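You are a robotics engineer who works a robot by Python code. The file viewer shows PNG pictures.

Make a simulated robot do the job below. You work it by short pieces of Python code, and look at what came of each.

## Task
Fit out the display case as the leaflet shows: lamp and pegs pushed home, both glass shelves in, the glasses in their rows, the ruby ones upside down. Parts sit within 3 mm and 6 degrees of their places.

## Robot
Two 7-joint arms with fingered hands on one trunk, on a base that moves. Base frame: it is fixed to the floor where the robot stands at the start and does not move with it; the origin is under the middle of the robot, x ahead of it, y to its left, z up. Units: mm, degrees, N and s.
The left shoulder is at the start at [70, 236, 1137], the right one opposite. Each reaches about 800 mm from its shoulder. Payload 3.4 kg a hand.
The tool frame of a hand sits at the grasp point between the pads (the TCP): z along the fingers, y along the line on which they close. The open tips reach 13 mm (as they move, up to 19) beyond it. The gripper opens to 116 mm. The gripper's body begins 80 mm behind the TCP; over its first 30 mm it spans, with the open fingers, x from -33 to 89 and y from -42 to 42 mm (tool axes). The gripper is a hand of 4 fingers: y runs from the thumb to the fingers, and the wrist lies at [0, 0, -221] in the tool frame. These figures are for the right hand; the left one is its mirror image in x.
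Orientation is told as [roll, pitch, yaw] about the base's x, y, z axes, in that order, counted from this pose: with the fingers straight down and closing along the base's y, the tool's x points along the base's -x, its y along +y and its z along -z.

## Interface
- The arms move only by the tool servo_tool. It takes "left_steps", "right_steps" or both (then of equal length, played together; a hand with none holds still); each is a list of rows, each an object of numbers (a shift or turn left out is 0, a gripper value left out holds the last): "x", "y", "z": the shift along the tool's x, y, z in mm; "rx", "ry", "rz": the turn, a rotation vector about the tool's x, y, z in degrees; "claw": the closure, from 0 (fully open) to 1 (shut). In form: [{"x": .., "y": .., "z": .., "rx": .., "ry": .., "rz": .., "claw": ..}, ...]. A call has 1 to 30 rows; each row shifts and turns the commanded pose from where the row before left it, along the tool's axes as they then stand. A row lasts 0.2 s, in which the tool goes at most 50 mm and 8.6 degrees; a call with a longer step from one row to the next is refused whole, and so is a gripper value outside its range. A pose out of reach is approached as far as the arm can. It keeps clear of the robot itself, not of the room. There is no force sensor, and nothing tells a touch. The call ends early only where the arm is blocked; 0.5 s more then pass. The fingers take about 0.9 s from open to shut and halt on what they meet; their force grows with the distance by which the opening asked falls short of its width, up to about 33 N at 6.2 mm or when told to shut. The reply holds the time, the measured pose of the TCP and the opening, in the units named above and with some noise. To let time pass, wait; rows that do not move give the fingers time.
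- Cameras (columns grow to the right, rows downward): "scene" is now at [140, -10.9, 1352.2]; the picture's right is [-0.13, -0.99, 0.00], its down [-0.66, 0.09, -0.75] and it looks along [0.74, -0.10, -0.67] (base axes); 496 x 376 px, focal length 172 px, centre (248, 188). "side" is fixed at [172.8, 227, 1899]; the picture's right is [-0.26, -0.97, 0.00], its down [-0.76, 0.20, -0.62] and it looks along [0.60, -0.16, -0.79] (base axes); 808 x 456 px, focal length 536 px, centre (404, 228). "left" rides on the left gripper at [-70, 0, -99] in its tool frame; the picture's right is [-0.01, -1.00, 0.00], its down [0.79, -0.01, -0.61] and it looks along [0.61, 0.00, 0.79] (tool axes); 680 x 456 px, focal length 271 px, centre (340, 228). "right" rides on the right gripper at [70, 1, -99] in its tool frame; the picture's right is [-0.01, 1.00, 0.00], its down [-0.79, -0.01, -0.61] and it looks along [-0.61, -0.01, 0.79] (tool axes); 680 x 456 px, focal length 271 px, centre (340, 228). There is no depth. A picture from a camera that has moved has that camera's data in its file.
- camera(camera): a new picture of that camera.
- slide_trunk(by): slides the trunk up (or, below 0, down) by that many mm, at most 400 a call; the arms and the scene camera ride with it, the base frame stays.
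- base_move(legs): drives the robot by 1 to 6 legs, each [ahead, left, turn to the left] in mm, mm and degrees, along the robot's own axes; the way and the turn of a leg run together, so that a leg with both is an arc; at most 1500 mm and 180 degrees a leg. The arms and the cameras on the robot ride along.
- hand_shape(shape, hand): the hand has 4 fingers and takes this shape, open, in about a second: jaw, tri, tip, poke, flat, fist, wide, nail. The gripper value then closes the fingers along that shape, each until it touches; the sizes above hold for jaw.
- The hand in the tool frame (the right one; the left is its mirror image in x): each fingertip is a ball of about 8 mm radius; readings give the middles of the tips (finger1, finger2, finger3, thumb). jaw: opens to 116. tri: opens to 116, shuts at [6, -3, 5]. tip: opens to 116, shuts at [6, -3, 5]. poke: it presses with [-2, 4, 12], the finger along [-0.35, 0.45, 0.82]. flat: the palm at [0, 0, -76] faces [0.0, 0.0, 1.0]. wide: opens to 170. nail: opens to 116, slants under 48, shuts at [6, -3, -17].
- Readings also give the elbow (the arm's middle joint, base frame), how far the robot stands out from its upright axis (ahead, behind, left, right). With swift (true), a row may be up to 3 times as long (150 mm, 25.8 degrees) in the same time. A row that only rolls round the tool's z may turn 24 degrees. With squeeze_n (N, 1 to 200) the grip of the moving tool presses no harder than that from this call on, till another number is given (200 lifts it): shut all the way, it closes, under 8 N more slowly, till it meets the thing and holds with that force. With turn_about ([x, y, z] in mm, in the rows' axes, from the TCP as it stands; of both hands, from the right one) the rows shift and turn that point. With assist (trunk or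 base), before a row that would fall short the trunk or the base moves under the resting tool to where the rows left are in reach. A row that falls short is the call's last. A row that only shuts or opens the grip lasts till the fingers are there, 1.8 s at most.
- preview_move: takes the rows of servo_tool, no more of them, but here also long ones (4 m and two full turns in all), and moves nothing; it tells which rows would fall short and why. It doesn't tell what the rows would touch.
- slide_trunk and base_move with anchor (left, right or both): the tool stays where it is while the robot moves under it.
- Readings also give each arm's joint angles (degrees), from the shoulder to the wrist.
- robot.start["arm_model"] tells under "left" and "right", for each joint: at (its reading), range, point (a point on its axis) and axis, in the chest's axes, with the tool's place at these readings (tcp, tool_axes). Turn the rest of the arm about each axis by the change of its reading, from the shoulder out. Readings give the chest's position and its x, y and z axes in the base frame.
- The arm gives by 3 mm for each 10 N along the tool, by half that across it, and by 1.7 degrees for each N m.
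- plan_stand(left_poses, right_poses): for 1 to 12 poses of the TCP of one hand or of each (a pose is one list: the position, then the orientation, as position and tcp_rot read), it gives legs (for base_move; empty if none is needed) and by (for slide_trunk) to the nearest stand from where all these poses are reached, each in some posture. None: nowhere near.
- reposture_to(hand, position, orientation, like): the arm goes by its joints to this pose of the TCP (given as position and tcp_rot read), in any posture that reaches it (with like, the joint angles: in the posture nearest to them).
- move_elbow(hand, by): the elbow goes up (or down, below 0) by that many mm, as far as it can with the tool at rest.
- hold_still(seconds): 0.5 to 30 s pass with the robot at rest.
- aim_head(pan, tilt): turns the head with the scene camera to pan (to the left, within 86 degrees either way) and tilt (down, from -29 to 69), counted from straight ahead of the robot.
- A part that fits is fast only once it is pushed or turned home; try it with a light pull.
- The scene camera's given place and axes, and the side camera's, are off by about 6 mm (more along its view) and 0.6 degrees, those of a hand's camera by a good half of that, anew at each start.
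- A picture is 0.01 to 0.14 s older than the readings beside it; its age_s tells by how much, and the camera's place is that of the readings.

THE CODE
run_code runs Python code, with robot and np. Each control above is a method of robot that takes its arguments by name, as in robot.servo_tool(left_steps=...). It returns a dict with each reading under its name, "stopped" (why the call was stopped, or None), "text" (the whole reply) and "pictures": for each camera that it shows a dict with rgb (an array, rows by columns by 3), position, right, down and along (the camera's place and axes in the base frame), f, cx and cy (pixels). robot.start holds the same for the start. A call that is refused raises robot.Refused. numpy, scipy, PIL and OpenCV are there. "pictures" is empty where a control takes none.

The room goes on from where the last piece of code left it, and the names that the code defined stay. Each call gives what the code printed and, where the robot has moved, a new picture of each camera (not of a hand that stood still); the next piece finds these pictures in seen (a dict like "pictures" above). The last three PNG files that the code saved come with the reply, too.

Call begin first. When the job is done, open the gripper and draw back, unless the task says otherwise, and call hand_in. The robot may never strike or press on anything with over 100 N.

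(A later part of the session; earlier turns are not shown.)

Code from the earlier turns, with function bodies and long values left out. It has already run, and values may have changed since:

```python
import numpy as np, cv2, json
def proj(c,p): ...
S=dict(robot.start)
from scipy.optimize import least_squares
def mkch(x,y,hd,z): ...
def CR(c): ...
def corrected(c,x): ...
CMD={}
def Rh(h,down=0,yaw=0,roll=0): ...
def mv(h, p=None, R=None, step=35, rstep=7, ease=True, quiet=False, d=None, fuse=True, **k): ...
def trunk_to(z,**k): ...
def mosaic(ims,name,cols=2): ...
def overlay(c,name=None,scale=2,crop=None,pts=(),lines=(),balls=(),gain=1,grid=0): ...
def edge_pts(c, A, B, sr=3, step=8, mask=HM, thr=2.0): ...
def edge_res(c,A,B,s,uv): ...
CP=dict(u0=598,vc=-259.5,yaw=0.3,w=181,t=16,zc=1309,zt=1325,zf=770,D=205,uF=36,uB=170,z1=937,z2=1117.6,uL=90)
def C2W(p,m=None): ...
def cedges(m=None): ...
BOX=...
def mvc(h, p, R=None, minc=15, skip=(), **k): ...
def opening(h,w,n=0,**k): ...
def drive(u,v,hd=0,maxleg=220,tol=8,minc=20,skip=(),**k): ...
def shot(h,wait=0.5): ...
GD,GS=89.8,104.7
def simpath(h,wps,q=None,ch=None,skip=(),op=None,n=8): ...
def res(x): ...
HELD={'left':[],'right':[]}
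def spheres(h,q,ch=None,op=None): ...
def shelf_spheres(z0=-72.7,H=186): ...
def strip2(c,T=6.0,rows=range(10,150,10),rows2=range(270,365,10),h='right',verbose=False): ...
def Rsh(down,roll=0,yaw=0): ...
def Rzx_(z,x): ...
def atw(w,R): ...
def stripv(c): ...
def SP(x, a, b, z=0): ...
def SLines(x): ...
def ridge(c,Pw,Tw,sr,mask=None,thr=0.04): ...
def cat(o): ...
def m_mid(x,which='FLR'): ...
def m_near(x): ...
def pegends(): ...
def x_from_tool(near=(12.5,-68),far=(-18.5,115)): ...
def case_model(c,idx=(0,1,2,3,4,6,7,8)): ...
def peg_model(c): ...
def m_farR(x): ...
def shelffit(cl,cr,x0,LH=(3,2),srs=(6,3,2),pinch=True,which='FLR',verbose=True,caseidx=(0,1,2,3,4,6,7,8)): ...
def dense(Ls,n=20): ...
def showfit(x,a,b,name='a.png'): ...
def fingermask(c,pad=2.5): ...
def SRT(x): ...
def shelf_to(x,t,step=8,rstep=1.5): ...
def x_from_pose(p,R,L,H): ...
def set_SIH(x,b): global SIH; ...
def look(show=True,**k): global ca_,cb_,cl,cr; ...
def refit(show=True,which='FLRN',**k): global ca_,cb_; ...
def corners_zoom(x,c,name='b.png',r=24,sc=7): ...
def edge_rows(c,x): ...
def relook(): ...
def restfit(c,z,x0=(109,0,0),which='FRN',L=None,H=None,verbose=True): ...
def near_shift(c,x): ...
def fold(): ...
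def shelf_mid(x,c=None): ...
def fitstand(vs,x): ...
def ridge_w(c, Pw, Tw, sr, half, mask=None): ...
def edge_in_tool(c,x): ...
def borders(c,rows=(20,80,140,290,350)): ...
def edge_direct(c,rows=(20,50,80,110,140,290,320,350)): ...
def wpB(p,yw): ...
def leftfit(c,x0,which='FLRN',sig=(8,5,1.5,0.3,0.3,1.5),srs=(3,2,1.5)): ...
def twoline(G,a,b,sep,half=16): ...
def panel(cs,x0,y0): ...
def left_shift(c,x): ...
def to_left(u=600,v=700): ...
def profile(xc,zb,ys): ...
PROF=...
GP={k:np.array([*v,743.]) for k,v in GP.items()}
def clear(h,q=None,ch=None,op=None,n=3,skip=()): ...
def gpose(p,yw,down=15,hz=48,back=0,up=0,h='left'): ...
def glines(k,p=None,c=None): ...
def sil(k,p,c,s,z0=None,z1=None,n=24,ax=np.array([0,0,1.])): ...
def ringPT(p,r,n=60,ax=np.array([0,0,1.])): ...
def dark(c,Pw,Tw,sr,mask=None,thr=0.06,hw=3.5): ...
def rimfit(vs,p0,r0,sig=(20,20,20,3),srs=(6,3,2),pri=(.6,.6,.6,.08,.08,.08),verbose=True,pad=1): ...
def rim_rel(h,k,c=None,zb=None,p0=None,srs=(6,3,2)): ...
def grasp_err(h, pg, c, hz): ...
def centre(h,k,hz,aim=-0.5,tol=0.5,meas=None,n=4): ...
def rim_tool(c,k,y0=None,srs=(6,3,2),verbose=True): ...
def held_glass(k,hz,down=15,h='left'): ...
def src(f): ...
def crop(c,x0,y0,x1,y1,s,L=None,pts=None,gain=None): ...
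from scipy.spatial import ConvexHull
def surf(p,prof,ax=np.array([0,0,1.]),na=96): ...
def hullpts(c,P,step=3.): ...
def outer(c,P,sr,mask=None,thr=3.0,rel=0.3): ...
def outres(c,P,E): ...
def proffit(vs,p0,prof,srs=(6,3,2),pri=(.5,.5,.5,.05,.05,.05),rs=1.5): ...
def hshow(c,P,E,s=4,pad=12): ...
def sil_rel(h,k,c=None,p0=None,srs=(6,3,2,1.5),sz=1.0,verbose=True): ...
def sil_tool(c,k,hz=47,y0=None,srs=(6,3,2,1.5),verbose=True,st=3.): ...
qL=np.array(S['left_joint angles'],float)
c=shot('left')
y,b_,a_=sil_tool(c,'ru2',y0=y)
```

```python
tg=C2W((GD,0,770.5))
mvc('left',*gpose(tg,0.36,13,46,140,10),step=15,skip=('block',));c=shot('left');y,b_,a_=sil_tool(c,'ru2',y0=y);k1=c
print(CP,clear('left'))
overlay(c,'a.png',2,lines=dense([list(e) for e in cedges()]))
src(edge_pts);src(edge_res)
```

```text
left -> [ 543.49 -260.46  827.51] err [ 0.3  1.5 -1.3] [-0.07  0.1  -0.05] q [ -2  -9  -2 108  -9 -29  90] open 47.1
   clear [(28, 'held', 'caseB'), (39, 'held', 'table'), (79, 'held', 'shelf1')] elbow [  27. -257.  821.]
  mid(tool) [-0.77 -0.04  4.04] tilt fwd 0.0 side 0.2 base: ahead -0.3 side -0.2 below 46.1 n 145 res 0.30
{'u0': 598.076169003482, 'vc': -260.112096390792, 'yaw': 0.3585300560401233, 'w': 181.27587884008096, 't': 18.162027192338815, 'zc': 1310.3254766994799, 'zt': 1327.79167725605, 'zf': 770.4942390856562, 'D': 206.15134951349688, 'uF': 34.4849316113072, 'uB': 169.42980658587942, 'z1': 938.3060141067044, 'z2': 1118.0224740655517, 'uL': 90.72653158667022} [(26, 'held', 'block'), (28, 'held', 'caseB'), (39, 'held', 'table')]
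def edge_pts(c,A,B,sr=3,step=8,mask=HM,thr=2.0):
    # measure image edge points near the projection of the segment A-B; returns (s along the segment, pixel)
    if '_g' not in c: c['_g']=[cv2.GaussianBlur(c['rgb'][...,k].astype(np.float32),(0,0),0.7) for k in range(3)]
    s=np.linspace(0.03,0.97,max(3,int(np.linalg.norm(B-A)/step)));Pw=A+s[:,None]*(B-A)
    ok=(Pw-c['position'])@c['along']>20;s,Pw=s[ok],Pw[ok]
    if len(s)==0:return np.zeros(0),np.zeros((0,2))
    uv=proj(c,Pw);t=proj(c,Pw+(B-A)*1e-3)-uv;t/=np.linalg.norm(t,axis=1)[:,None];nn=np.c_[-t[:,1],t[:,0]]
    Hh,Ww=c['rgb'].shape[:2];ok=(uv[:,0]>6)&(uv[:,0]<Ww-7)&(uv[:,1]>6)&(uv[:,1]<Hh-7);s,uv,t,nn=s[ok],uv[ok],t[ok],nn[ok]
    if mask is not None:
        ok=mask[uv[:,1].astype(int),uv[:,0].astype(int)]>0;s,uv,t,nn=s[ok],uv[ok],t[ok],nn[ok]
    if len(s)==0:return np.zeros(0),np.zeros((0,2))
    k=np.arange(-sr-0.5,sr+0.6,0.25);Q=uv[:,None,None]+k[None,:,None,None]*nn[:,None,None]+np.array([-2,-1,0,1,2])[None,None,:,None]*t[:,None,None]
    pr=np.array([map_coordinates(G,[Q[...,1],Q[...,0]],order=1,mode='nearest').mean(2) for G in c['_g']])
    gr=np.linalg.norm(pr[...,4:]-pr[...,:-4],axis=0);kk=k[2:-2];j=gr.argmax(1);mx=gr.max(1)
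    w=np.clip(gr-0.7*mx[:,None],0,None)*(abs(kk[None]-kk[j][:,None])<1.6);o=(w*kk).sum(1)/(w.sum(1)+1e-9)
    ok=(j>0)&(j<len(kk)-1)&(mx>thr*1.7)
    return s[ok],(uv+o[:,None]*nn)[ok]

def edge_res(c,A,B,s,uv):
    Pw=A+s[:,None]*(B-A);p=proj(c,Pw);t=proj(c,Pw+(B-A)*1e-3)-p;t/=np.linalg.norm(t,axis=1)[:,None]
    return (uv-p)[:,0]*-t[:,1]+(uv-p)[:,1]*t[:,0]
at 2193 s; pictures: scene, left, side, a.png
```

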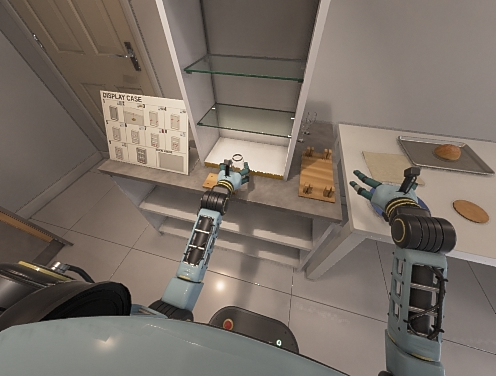

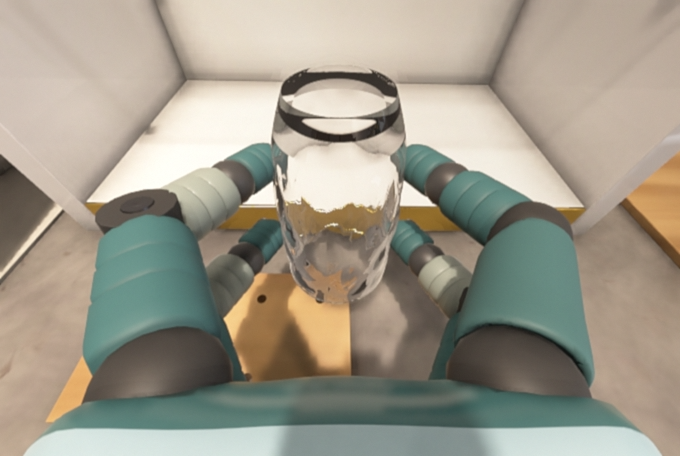

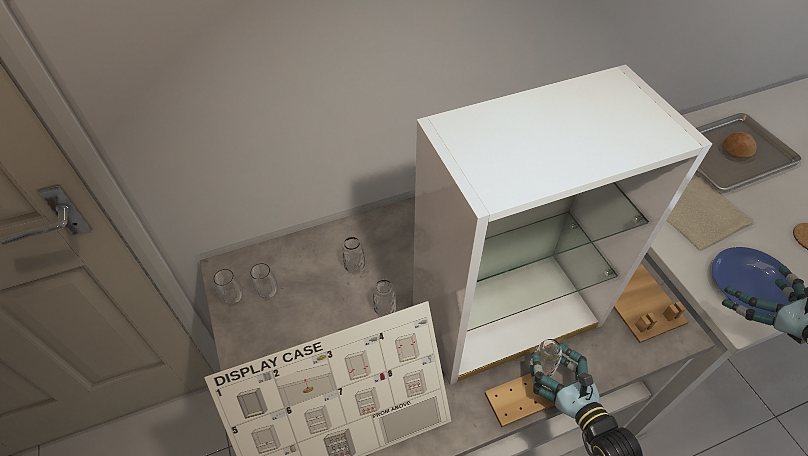

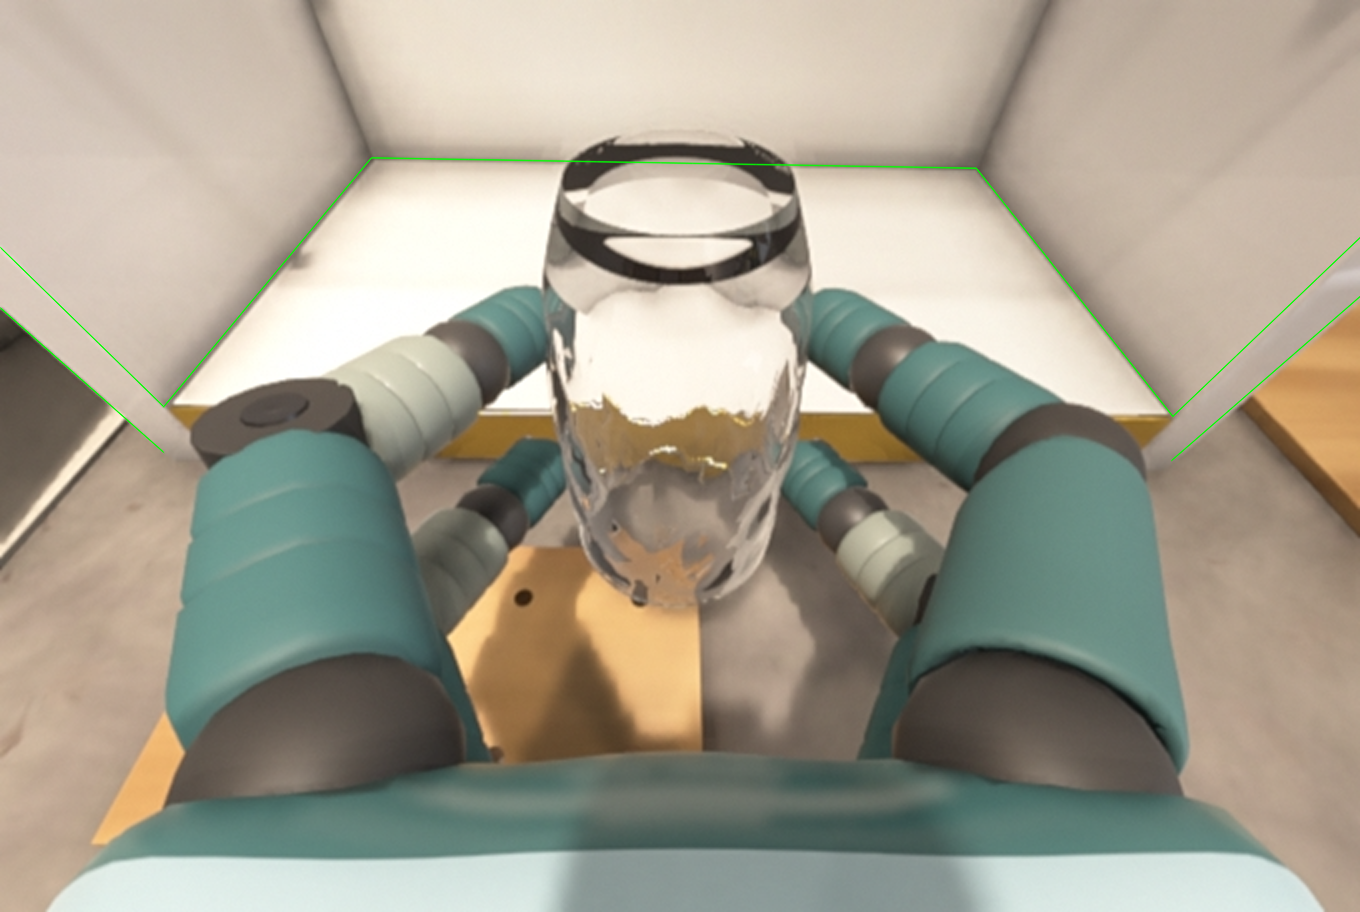

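```python
def W2C(p):
    a=np.radians(CP['yaw']);x,y=p[0]-CP['u0'],p[1]-CP['vc'];return np.array([x*np.cos(a)+y*np.sin(a),-x*np.sin(a)+y*np.cos(a),p[2]])
def glassmask(c,Ps,pad=5):
    m=(fingermask(c,2)>0).astype(np.uint8) if 'tips' in c else np.ones(c['rgb'].shape[:2],np.uint8)
    for cc,P in Ps:
        P=P[(P-cc['position'])@cc['along']>10]
        if len(P)<4:continue
        uv=np.clip(proj(cc,P),-3000,3000);hv=uv[ConvexHull(uv).vertices].astype(np.int32);cv2.fillConvexPoly(m,hv,0);cv2.polylines(m,[hv],True,0,2*pad)
    return m
PLACED={}
def cpose2(c,Ps=(),idx=(0,1,2,3,6,7,8),pri=(1.2,1.2,1.2,.12,.12,.12),extra=(),verbose=True,w=0.6):
    Ps=list(Ps)+[(c,surf(p,PROF[k[:2]],na=24)) for k,p in PLACED.items() if GP.get(k) is not None];m=glassmask(c,Ps);ed=[e for i,e in enumerate(cedges()) if i in idx]+list(extra);cc=c
    for sr in(4,2.5,1.5):
        E=[edge_pts(cc,A,B,sr,step=5,mask=m) for A,B in ed]
        def res(x):
            k=corrected(c,x);return np.concatenate([edge_res(k,A,B,s,uv)/w for (A,B),(s,uv) in zip(ed,E) if len(s)]+[x/np.array(pri)*2])
        s=least_squares(res,np.zeros(6),loss='soft_l1');cc=corrected(c,s.x)
    if verbose:print('  cam shift(W)',(cc['position']-c['position']).round(2),'rot',s.x[3:].round(2),'n',[len(e[0]) for e in E],'mean res',[round(float(np.mean(edge_res(cc,A,B,*e))),2) if len(e[0]) else None for (A,B),e in zip(ed,E)])
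    return cc
def held_in_case(h,k,y0,hz=47,**kw):
    c=shot(h);y,b,a=sil_tool(c,k,hz=hz,y0=y0);tc,P,E=c['tshow'];cc=cpose2(c,[(tc,P)],**kw);T=CR(cc)@CR(tc).T
    bw=cc['position']+T@(b-tc['position']);aw=T@a;bw0=c['position']+CR(c)@CR(tc).T@(b-tc['position']);p,R=CMD[h]
    print('  base in case',W2C(bw).round(2),'| by readings',W2C(bw0).round(2),'| by CMD',W2C(p+R@b).round(2),'tilt',np.degrees(aw[:2]).round(1));return y,bw,aw,c
y,bw,aw,c=held_in_case('left','ru2',y)
mvc('left',*gpose(tg,0.36,13,46,60,7),step=15,skip=('block','caseB'),minc=8);y,bw,aw,c=held_in_case('left','ru2',y)
mvc('left',*gpose(tg,0.36,13,46,0,5),step=10,skip=('block','caseB'),minc=4);y,bw,aw,c=held_in_case('left','ru2',y)
overlay(c,'a.png',2,lines=dense([list(e) for e in cedges()]))
```

```text
mid(tool) [-0.78 -0.04  3.95] tilt fwd -0.1 side 0.2 base: ahead -0.3 side -0.2 below 46.1 n 148 res 0.31
  cam shift(W) [0.53 0.57 1.2 ] rot [ 0.04 -0.03 -0.04] n [9, 8, 10, 12, 42, 41, 41] mean res [0.1, 0.42, -0.05, -0.1, -0.1, 0.05, -0.09]
  base in case [-50.     0.93 780.16] | by readings [-50.63   0.31 778.9 ] | by CMD [-50.41  -0.13 780.39] tilt [-0.1  0.2]
left -> [ 623.49 -259.95  824.51] err [-1.   0.1 -0.7] [-0.07  0.1  -0.05] q [ 14  -9   0  88 -10 -26  92] open 47.1
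   clear [(37, 'held', 'table'), (58, 'cam', 'shelf1'), (126, 'finger', 'caseR')] elbow [ 104. -257.  840.]
  mid(tool) [-0.8  -0.07  3.87] tilt fwd -0.1 side 0.2 base: ahead -0.3 side -0.3 below 46.1 n 137 res 0.28
  cam shift(W) [0.02 0.48 1.55] rot [ 0.14 -0.06 -0.04] n [0, 0, 0, 0, 43, 38, 41] mean res [None, None, None, None, 0.0, 0.03, 0.0]
  base in case [ 28.77  -0.07 777.87] | by readings [ 28.44  -0.71 776.12] | by CMD [ 29.56  -0.22 777.42] tilt [-0.2  0.2]
left -> [ 683.49 -259.58  822.51] err [ 0.7  0.8 -0.8] [-0.07  0.1  -0.05] q [ 28  -9   3  69 -11 -19  92] open 47.1
   clear [(9, 'cam', 'shelf1'), (32, 'held', 'table'), (89, 'held', 'caseK')] elbow [ 162. -250.  868.]
  mid(tool) [-0.82 -0.14  3.76] tilt fwd -0.6 side 0.4 base: ahead -0.1 side -0.4 below 46.0 n 140 res 0.23
  cam shift(W) [-0.97  0.35  1.04] rot [ 0.02 -0.01 -0.03] n [0, 0, 0, 0, 33, 25, 29] mean res [None, None, None, None, -0.02, 0.03, -0.01]
  base in case [ 88.8   -0.06 774.38] | by readings [ 89.72  -0.43 773.31] | by CMD [ 89.81  -0.37 775.46] tilt [-0.6  0.3]
at 2198 s; pictures: scene, left, side, a.png
```

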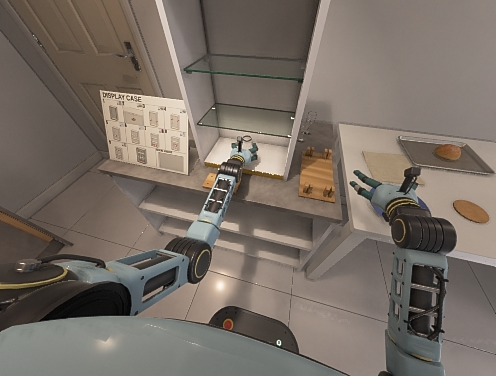

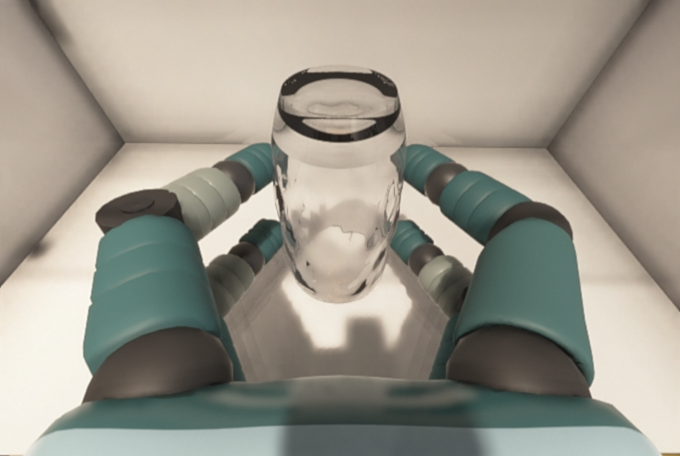

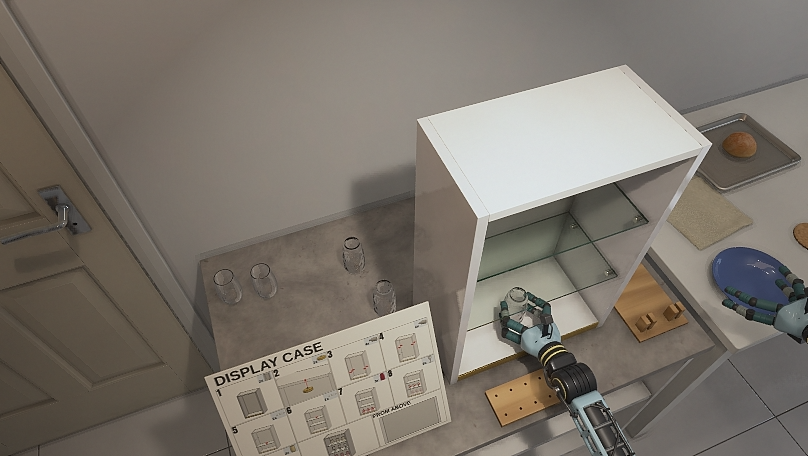

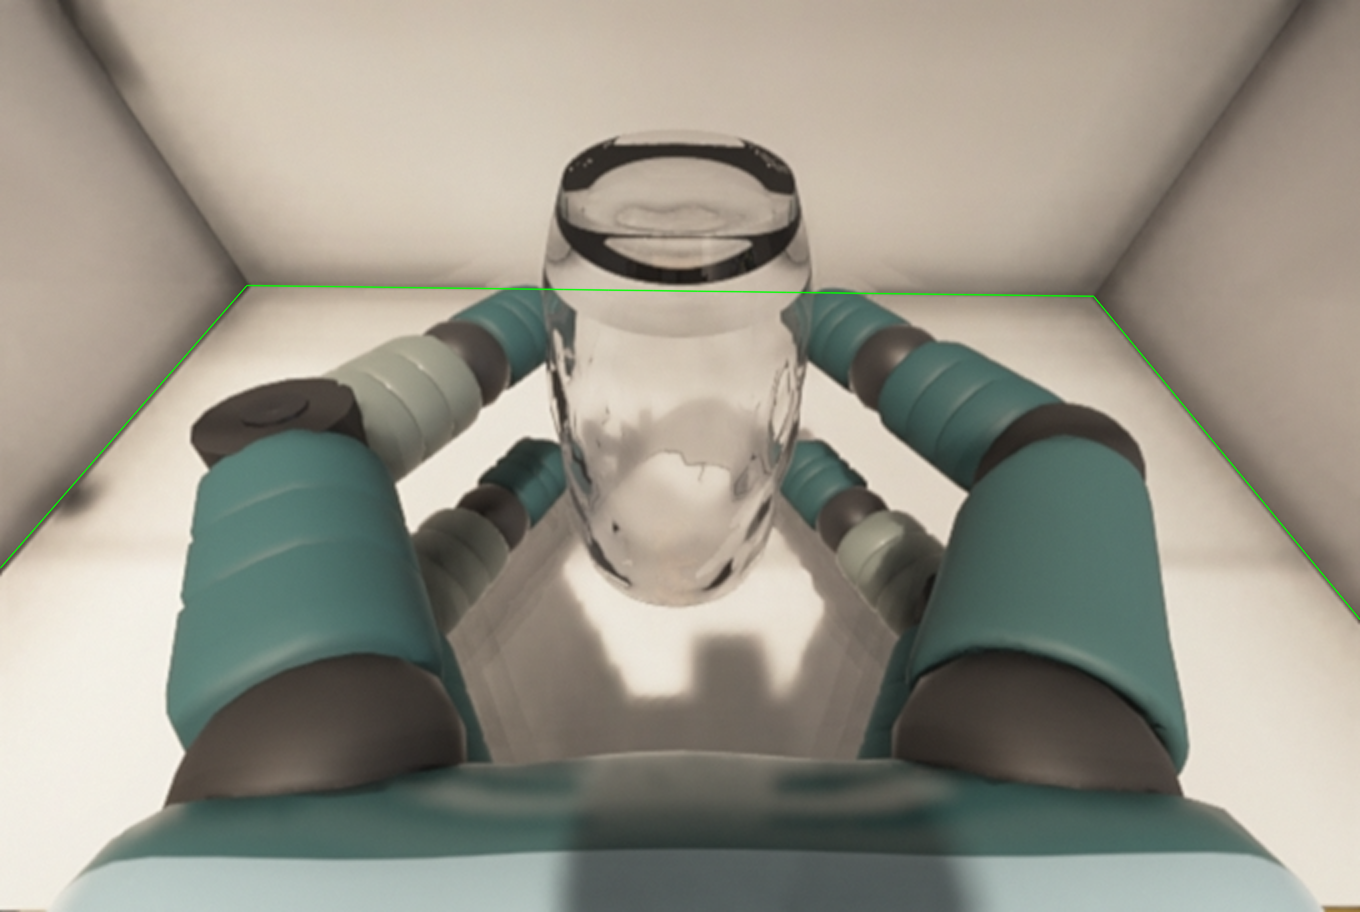

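```python
mv('left',d=[0.7,0,-4.6],step=2);y,bw,aw,c=held_in_case('left','ru2',y)
if bw[2]>770.9: mv('left',d=[0,0,770.2-bw[2]],step=2);y,bw,aw,c=held_in_case('left','ru2',y)
opening('left',58);opening('left',72);HELD['left']=[];y,bw,aw,c=held_in_case('left','ru2',y);GP['ru2']=np.r_[bw[:2],770.5];k2=c
```

```text
left -> [ 684.19 -259.58  817.91] err [-1.5  0.2  1.4] [ 0.    0.   -0.06] q [ 28  -9   3  68 -11 -19  92] open 47.1
  mid(tool) [-1.13 -0.12  3.54] tilt fwd -0.5 side 0.1 base: ahead -0.3 side -0.2 below 45.7 n 145 res 0.22
  cam shift(W) [-0.01  0.65  0.57] rot [ 0.06 -0.02 -0.03] n [0, 0, 0, 0, 33, 25, 28] mean res [None, None, None, None, 0.0, 0.02, -0.01]
  base in case [ 88.86   0.13 773.55] | by readings [ 88.73  -0.56 772.89] | by CMD [ 90.22  -0.21 771.21] tilt [-0.5  0. ]
left -> [ 684.19 -259.58  814.56] err [-1.5  0.1  4.2] [ 0.18 -0.4   0.12] q [ 28  -9   4  67 -12 -18  92] open 47.1
  mid(tool) [-1.52 -0.13  3.56] tilt fwd -0.3 side 0.2 base: ahead -0.3 side -0.3 below 45.3 n 150 res 0.23
  cam shift(W) [-0.58  0.48  0.64] rot [ 0.   -0.03 -0.02] n [0, 0, 0, 0, 32, 25, 28] mean res [None, None, None, None, -0.02, 0.02, -0.0]
  base in case [ 88.71   0.1  773.45] | by readings [ 89.29  -0.45 772.82] | by CMD [ 89.86  -0.43 768.24] tilt [-0.4  0.2]
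left opening 57.1 [[-18.7, 36.1, 4.1], [19.2, 36.6, 4.0], [19.2, -37.0, 4.2], [-19.2, -36.0, 6.0]]
left opening 71.3 [[-18.5, 44.2, 5.2], [19.4, 42.9, 4.5], [19.0, -43.6, 5.5], [-19.6, -44.2, 5.2]]
  mid(tool) [-2.86  0.18  2.06] tilt fwd -3.9 side 0.1 base: ahead 1.4 side 0.1 below 43.6 n 180 res 0.45
  cam shift(W) [-0.52  1.33  1.01] rot [ 0.04 -0.04  0.02] n [0, 0, 0, 0, 36, 23, 27] mean res [None, None, None, None, -0.01, 0.03, -0.01]
  base in case [ 90.95   0.38 769.8 ] | by readings [ 91.37  -1.07 768.73] | by CMD [ 91.84   0.08 769.99] tilt [-3.8  0. ]
at 2204 s; pictures: scene, left, side
```

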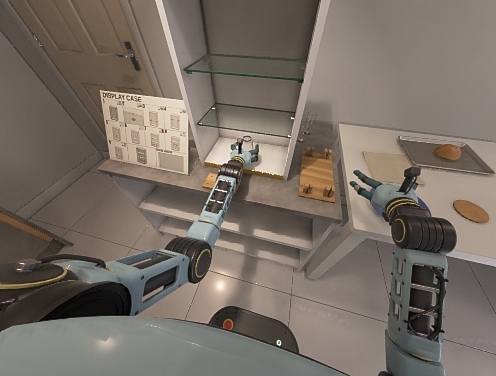

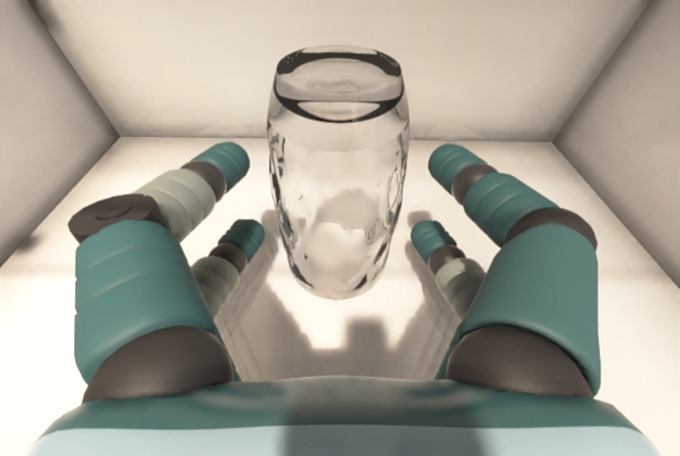

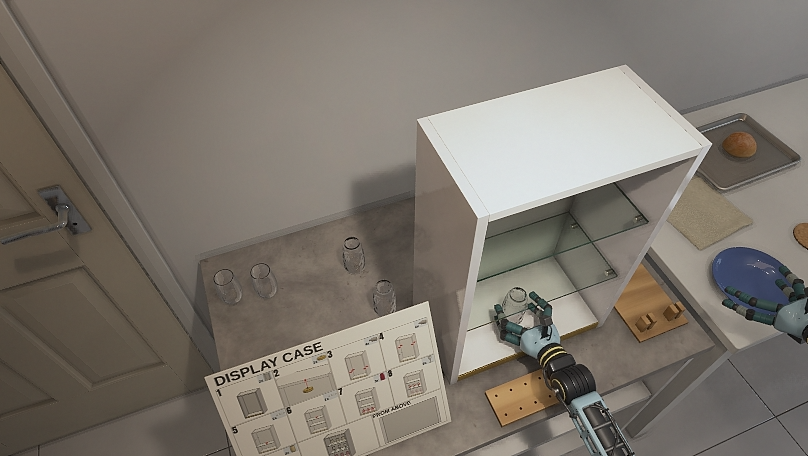

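```python
V2=[k2]
mv('left',d=[0,0,4],step=4,quiet=True);V2.append(shot('left'))
mv('left',d=[-50,0,4],step=12,quiet=True);V2.append(shot('left'))
mv('left',d=[-50,0,10],step=15,quiet=True);V2.append(shot('left'))
PLACED['ru2']=C2W((90,0,770.5));GP['ru2']=PLACED['ru2'].copy()
VC=[cpose2(c,[(c,surf(PLACED['ru2']+[0,0,3],[(z,r+3) for z,r in PROF['ru']]))]) for c in V2]
mosaic([hshow(c,surf(PLACED['ru2'],PROF['ru']),None,s=3,pad=25) for c in VC],'a.png',cols=4)
```

```text
cam shift(W) [-0.51  1.33  1.01] rot [ 0.04 -0.04  0.02] n [0, 0, 0, 0, 32, 23, 27] mean res [None, None, None, None, -0.01, 0.03, -0.01]
  cam shift(W) [-0.2   0.96  1.09] rot [ 0.02 -0.06  0.04] n [0, 0, 0, 0, 27, 24, 28] mean res [None, None, None, None, 0.0, 0.02, -0.0]
  cam shift(W) [-0.14  0.86  0.41] rot [ 0.08 -0.14 -0.  ] n [0, 0, 0, 0, 47, 35, 38] mean res [None, None, None, None, -0.0, 0.03, 0.0]
  cam shift(W) [1.33 0.32 1.73] rot [-0.05 -0.03  0.06] n [4, 3, 4, 6, 49, 35, 39] mean res [-0.05, 0.71, -0.31, -0.02, -0.18, 0.11, -0.12]
at 2210 s; pictures: scene, left, side
```

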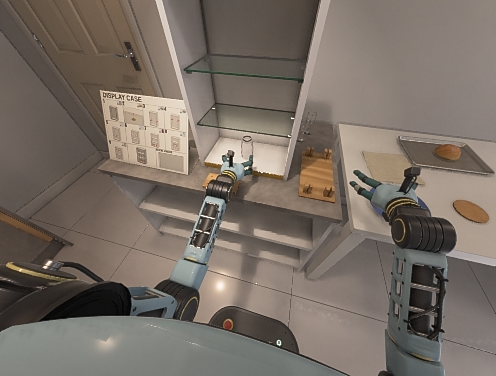

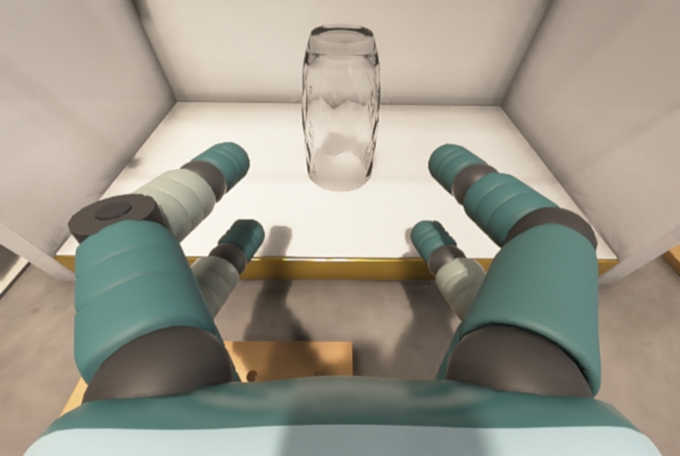

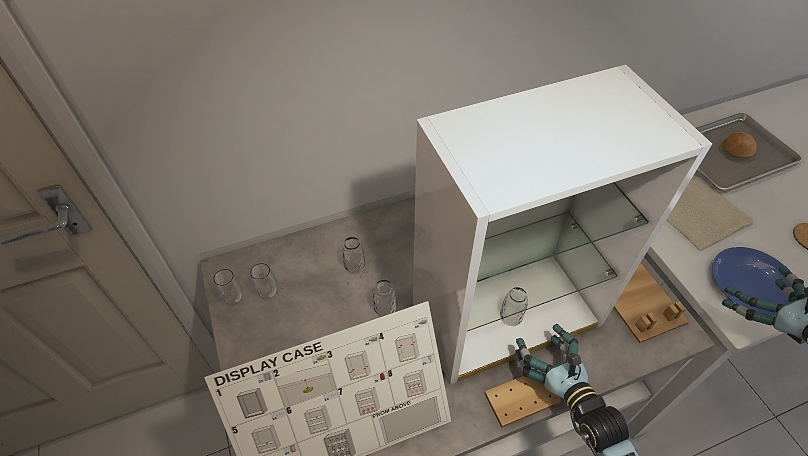

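```python
p0=C2W((90,0,815))
for lat,yw in[(-110,38),(110,-38)]:
    R=Rh('left',8,yw);p=C2W((-45,lat,850))
    mvc('left',p,R,step=25,minc=20);V2.append(shot('left'))
VC=[cpose2(c,[(c,surf(PLACED['ru2']+[0,0,3],[(z,r+3) for z,r in PROF['ru']]))]) for c in V2]
mosaic([hshow(c,surf(PLACED['ru2'],PROF['ru']),None,s=3,pad=25) for c in VC],'a.png',cols=3)
```

```text
!! left hand out of reach, approached as far as the arm can : row 8 (row 8: the arm would meet the robot's body; short by 6.0 mm and 2.0 degrees)
left now at W [ 555.14 -365.09  847.6 ] q [29.2, -11.1, -43.2, 68.2, -68.5, -81.7, 171.9]
Traceback (most recent call last):
  File "code309", line 4, in <module>
    mvc('left',p,R,step=25,minc=20);V2.append(shot('left'))
    ~~~^^^^^^^^^^^^^^^^^^^^^^^^^^^^
  File "code39", line 11, in mvc
    r=mv(h,p,R,**k)
  File "code23", line 37, in mv
    r=play(h,rows_between(p0,Ra,p,R,step,rstep,ease=ease),**k);CMD[h]=(p,R)
  File "code22", line 17, in play
    sync(h);print(h,'now at W',pw(h),'q',S[h+'_joint angles']);raise Short(LASTBAD)
                                                               ^^^^^^^^^^^^^^^^^^^^
Short: left hand out of reach, approached as far as the arm can
at 2213 s; pictures: scene, left, side
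```

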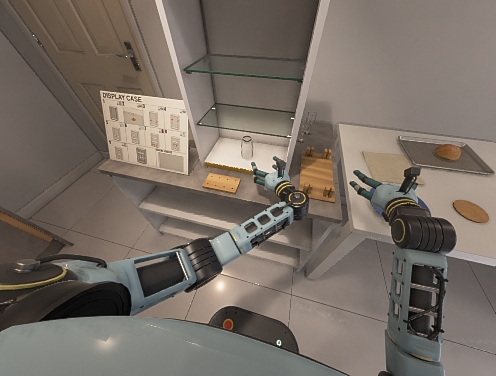

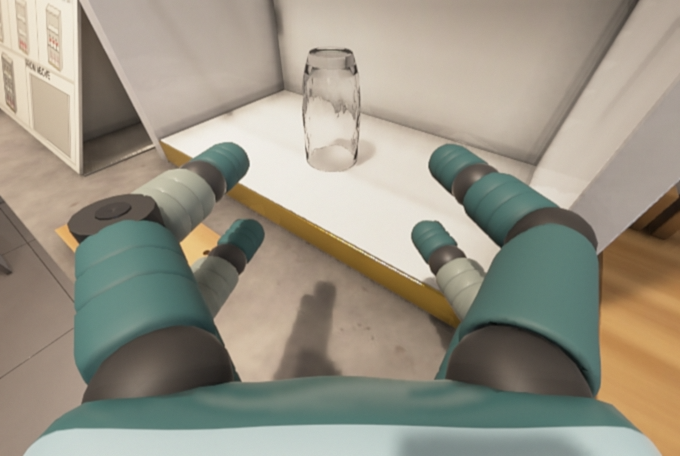

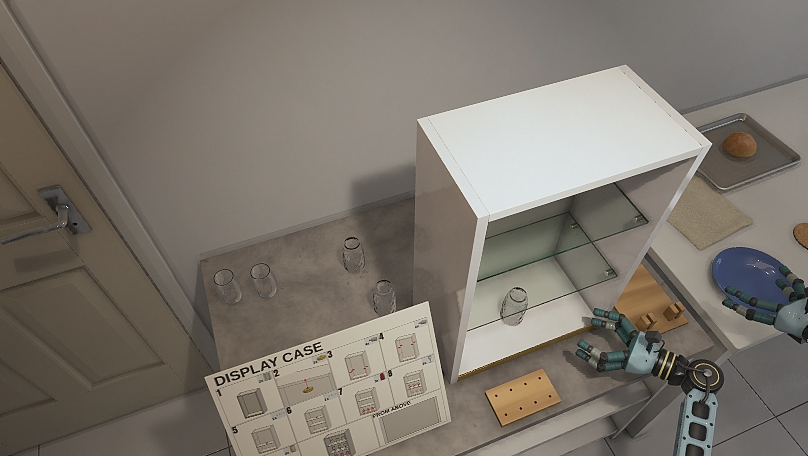

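```python
V2.append(shot('left'))
mvc('left',C2W((-60,0,850)),Rh('left',10,0),step=25,minc=20)
mvc('left',C2W((-45,105,850)),Rh('left',8,-36),step=25,minc=20);V2.append(shot('left'))
VC=[cpose2(c,[(c,surf(PLACED['ru2']+[0,0,3],[(z,r+3) for z,r in PROF['ru']]))]) for c in V2]
mosaic([hshow(c,surf(PLACED['ru2'],PROF['ru']),None,s=3,pad=25) for c in VC],'a.png',cols=3)
```

```text
left -> [ 538.08 -260.49  850.  ] err [-0.   0.  -0.6] [ 0.04  0.1  -0.1 ] q [  8  29 -29 111 -31 -42 150] open 71.4
   clear [(65, 'box', 'block'), (68, 'box', 'table'), (76, 'tip', 'caseB')] elbow [ 65. -96. 850.]
left -> [ 552.42 -155.4   850.  ] err [ 1.2  0.4 -0.1] [-0.02  0.02  0.  ] q [ 27  64 -45  86  -3  22 156] open 71.4
   clear [(35, 'finger', 'caseL'), (51, 'finger', 'leaf2'), (54, 'finger', 'leaf3')] elbow [ 89.  24. 977.]
  cam shift(W) [-0.51  1.33  1.01] rot [ 0.04 -0.04  0.02] n [0, 0, 0, 0, 32, 23, 27] mean res [None, None, None, None, -0.01, 0.03, -0.01]
  cam shift(W) [-0.2   0.96  1.09] rot [ 0.02 -0.06  0.04] n [0, 0, 0, 0, 27, 24, 28] mean res [None, None, None, None, 0.0, 0.02, -0.0]
  cam shift(W) [-0.14  0.86  0.41] rot [ 0.08 -0.14 -0.  ] n [0, 0, 0, 0, 47, 35, 38] mean res [None, None, None, None, -0.0, 0.03, 0.0]
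  cam shift(W) [1.33 0.32 1.73] rot [-0.05 -0.03  0.06] n [4, 3, 4, 6, 49, 35, 39] mean res [-0.05, 0.71, -0.31, -0.02, -0.18, 0.11, -0.12]
  cam shift(W) [0.76 0.89 0.88] rot [ 0.14 -0.    0.08] n [21, 0, 27, 2, 28, 41, 0] mean res [0.35, None, -0.3, -0.13, -0.05, 0.06, None]
  cam shift(W) [ 0.05 -0.11  0.28] rot [ 0.13 -0.13 -0.08] n [9, 18, 7, 25, 30, 1, 41] mean res [-0.29, 0.07, 0.51, 0.07, -0.03, -0.98, -0.03]
at 2219 s; pictures: scene, left, side, a.png
```

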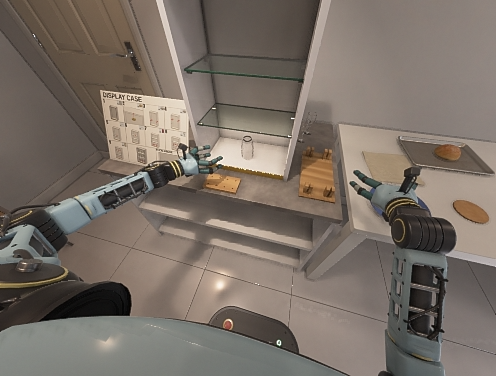

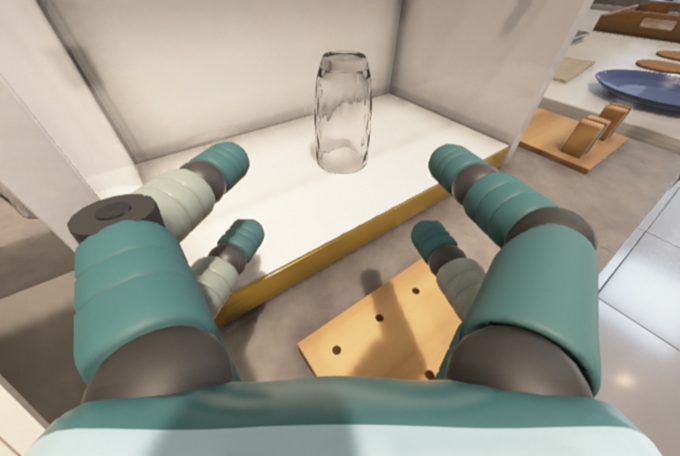

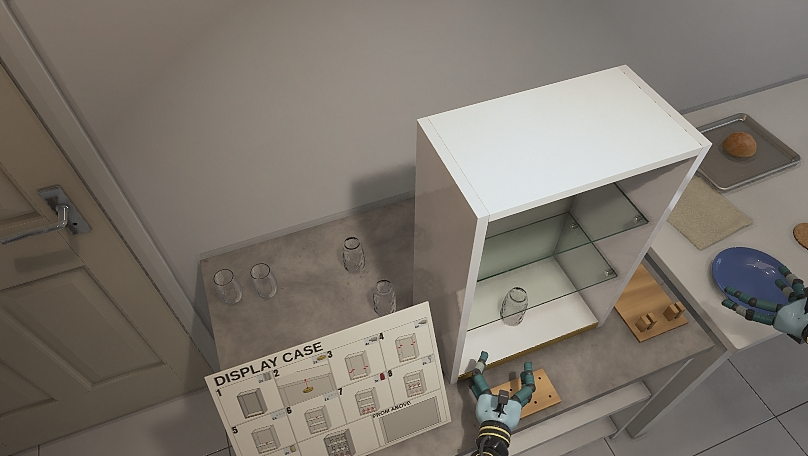

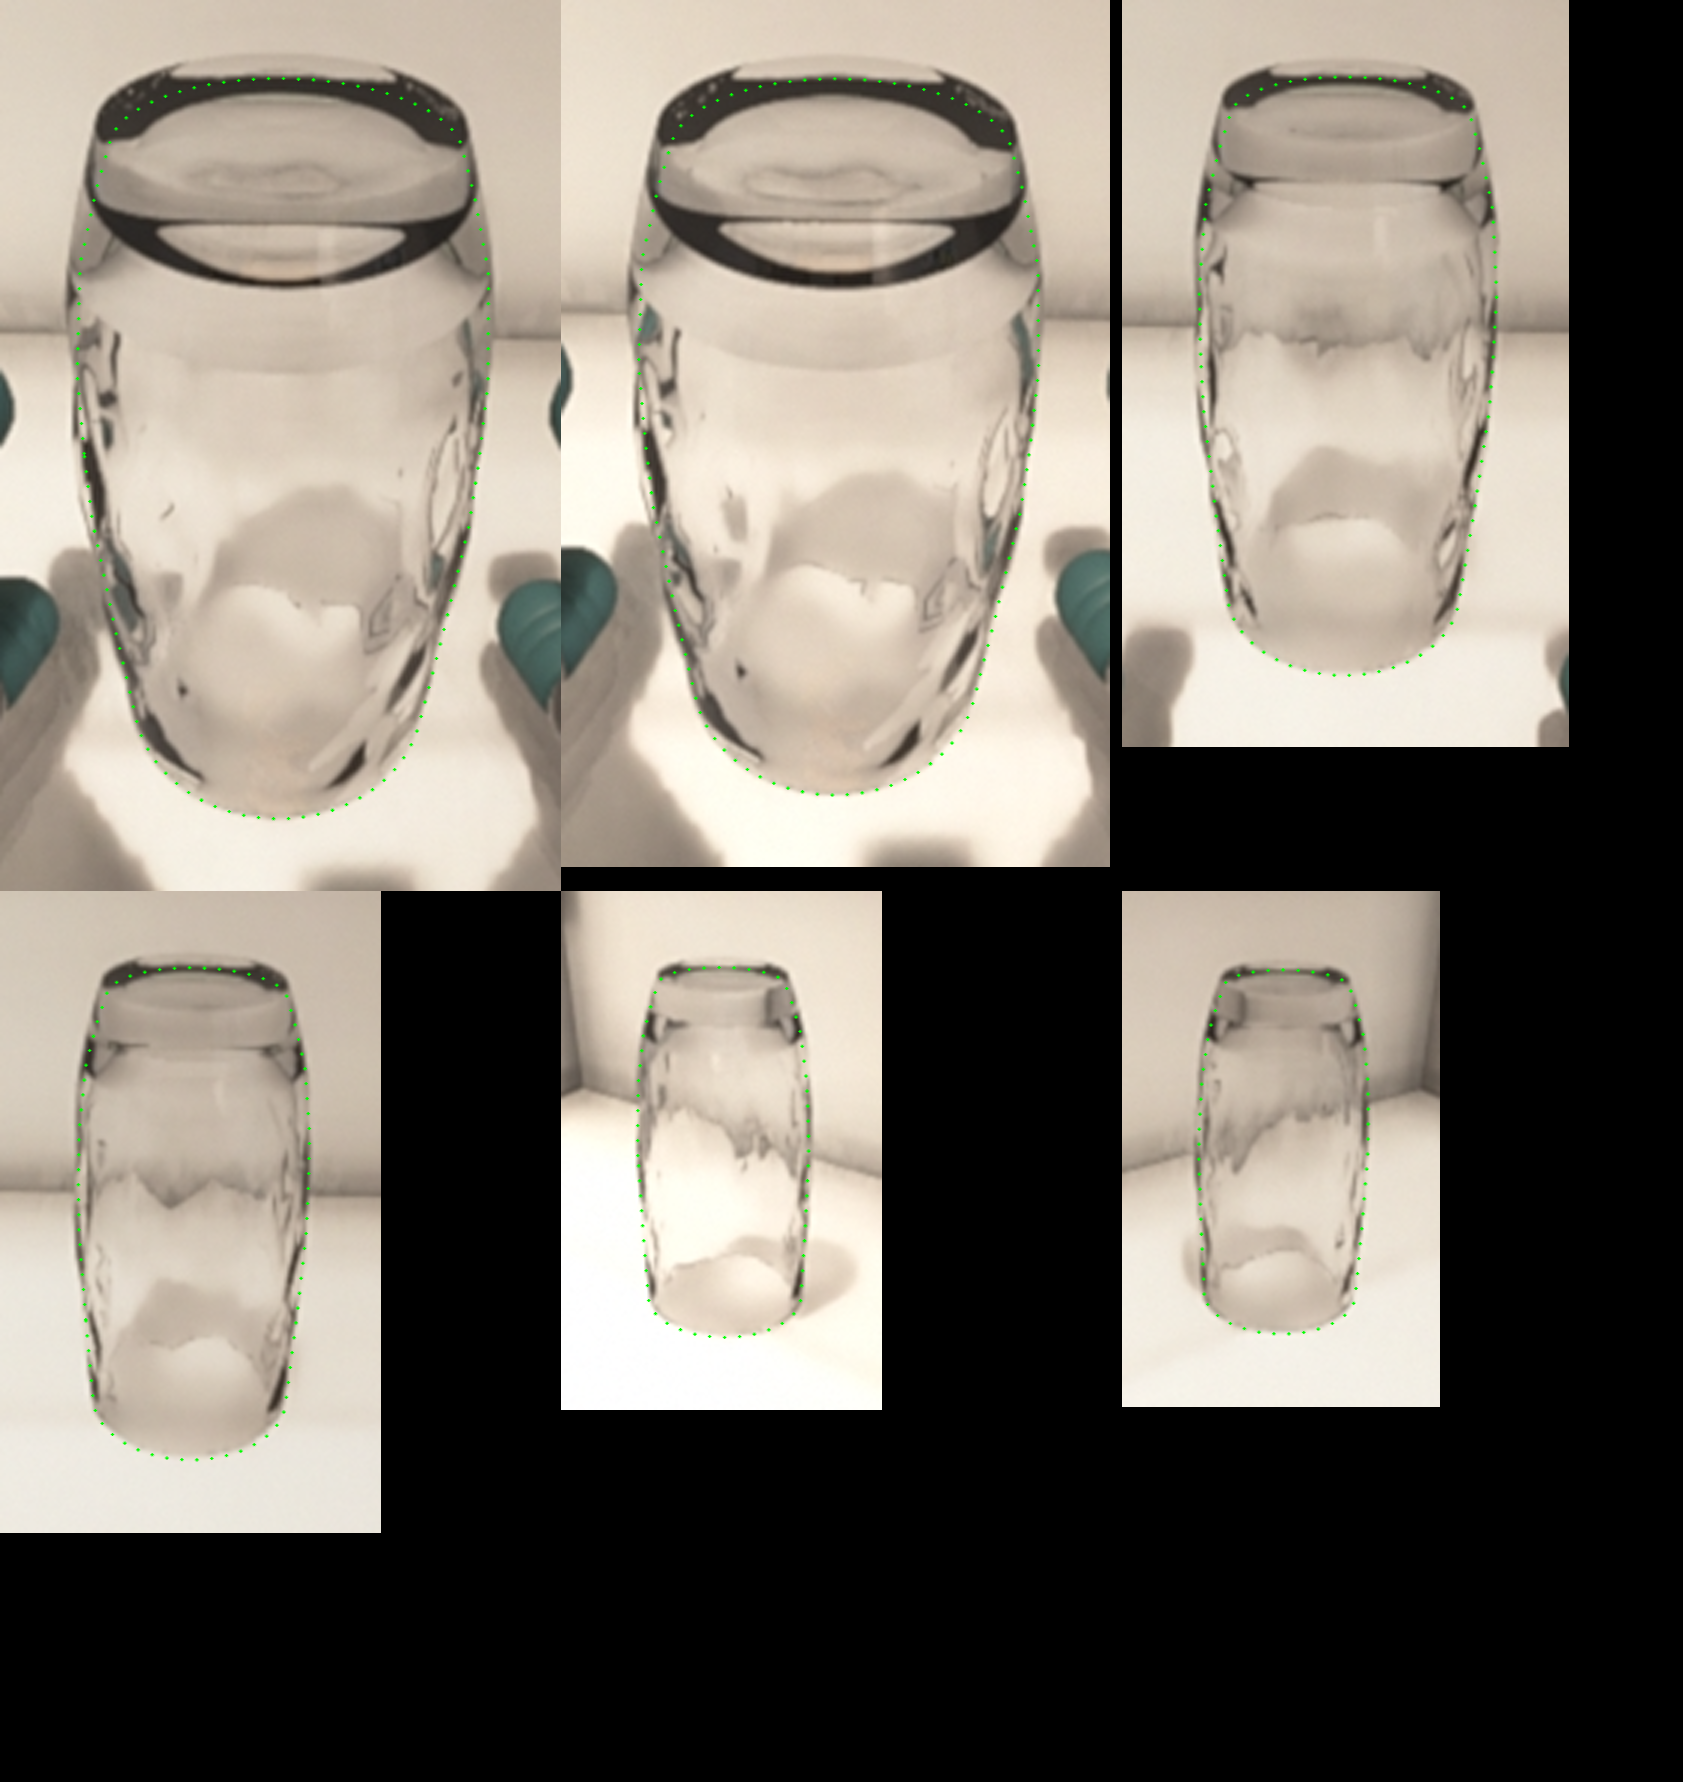

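```python
pr0=[(z*99/95.7,r+0.3) for z,r in PROF['ru']]
for zb in(770.5,772,773.5):
    p_,pr_,cs_,E_=proffit(VC,np.r_[PLACED['ru2'][:2],zb],[(z*(869.5-zb)/99,r) for z,r in pr0],srs=(4,2.5,1.5),pri=(.2,.2,.2,.03,.03,.03));print('=>',W2C(p_))
    if zb==770.5:keep=(p_,pr_,cs_,E_)
p_,pr_,cs_,E_=keep
mosaic([hshow(c,surf(p_,pr_),E,s=4,pad=8) for c,E in list(zip(cs_,E_))[1:4]],'a.png',cols=3)
```

```text
p [ 688.42 -259.13] prof [[0.0, 27.2], [26.6, 27.3], [50.8, 27.3], [61.3, 26.3], [72.9, 25.1], [85.6, 22.5], [93.1, 19.7], [97.8, 17.7]] [216, 212, 171, 136, 103, 101] res 0.25660262621923113 [[ 0.   -0.06  0.39  0.01 -0.    0.  ]
 [ 0.06 -0.13  0.39  0.   -0.    0.  ]
 [ 0.01  0.02  0.11 -0.    0.   -0.  ]
 [-0.01  0.39 -0.24 -0.01  0.   -0.  ]
 [-0.37 -0.03 -0.03  0.   -0.01 -0.01]
 [ 0.07  0.03 -0.03 -0.    0.01  0.  ]]
=> [ 90.35   0.42 770.5 ]
p [ 687.37 -259.1 ] prof [[0.0, 27.1], [26.3, 27.1], [50.3, 27.2], [60.7, 26.1], [72.2, 24.9], [84.8, 22.3], [92.1, 19.6], [96.8, 17.5]] [215, 210, 171, 136, 104, 101] res 0.2486020608040036 [[-0.01  0.01 -0.03  0.   -0.    0.  ]
 [ 0.04 -0.04 -0.02  0.   -0.01  0.01]
 [-0.   -0.15  0.01  0.    0.   -0.  ]
 [-0.02  0.02 -0.14 -0.    0.   -0.  ]
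 [-1.01 -0.6   0.01  0.01 -0.01 -0.01]
 [ 0.65 -0.44  0.01  0.01  0.02  0.  ]]
=> [ 89.3    0.45 772.  ]
p [ 686.35 -259.1 ] prof [[0.0, 26.9], [26.0, 27.0], [49.8, 26.9], [60.1, 25.9], [71.5, 24.6], [84.0, 22.2], [91.3, 19.4], [95.9, 17.4]] [212, 203, 171, 137, 106, 104] res 0.25605259307624806 [[-0.01  0.02 -0.51 -0.    0.   -0.  ]
 [ 0.03 -0.02 -0.46  0.   -0.    0.  ]
 [-0.   -0.4  -0.15  0.01  0.   -0.  ]
 [-0.   -0.37 -0.08  0.01  0.   -0.  ]
 [-1.63 -1.46  0.08  0.01 -0.01 -0.  ]
 [ 1.28 -1.26  0.09  0.01  0.01  0.  ]]
=> [ 88.28   0.46 773.5 ]
at 2219 s; pictures: a.png
```

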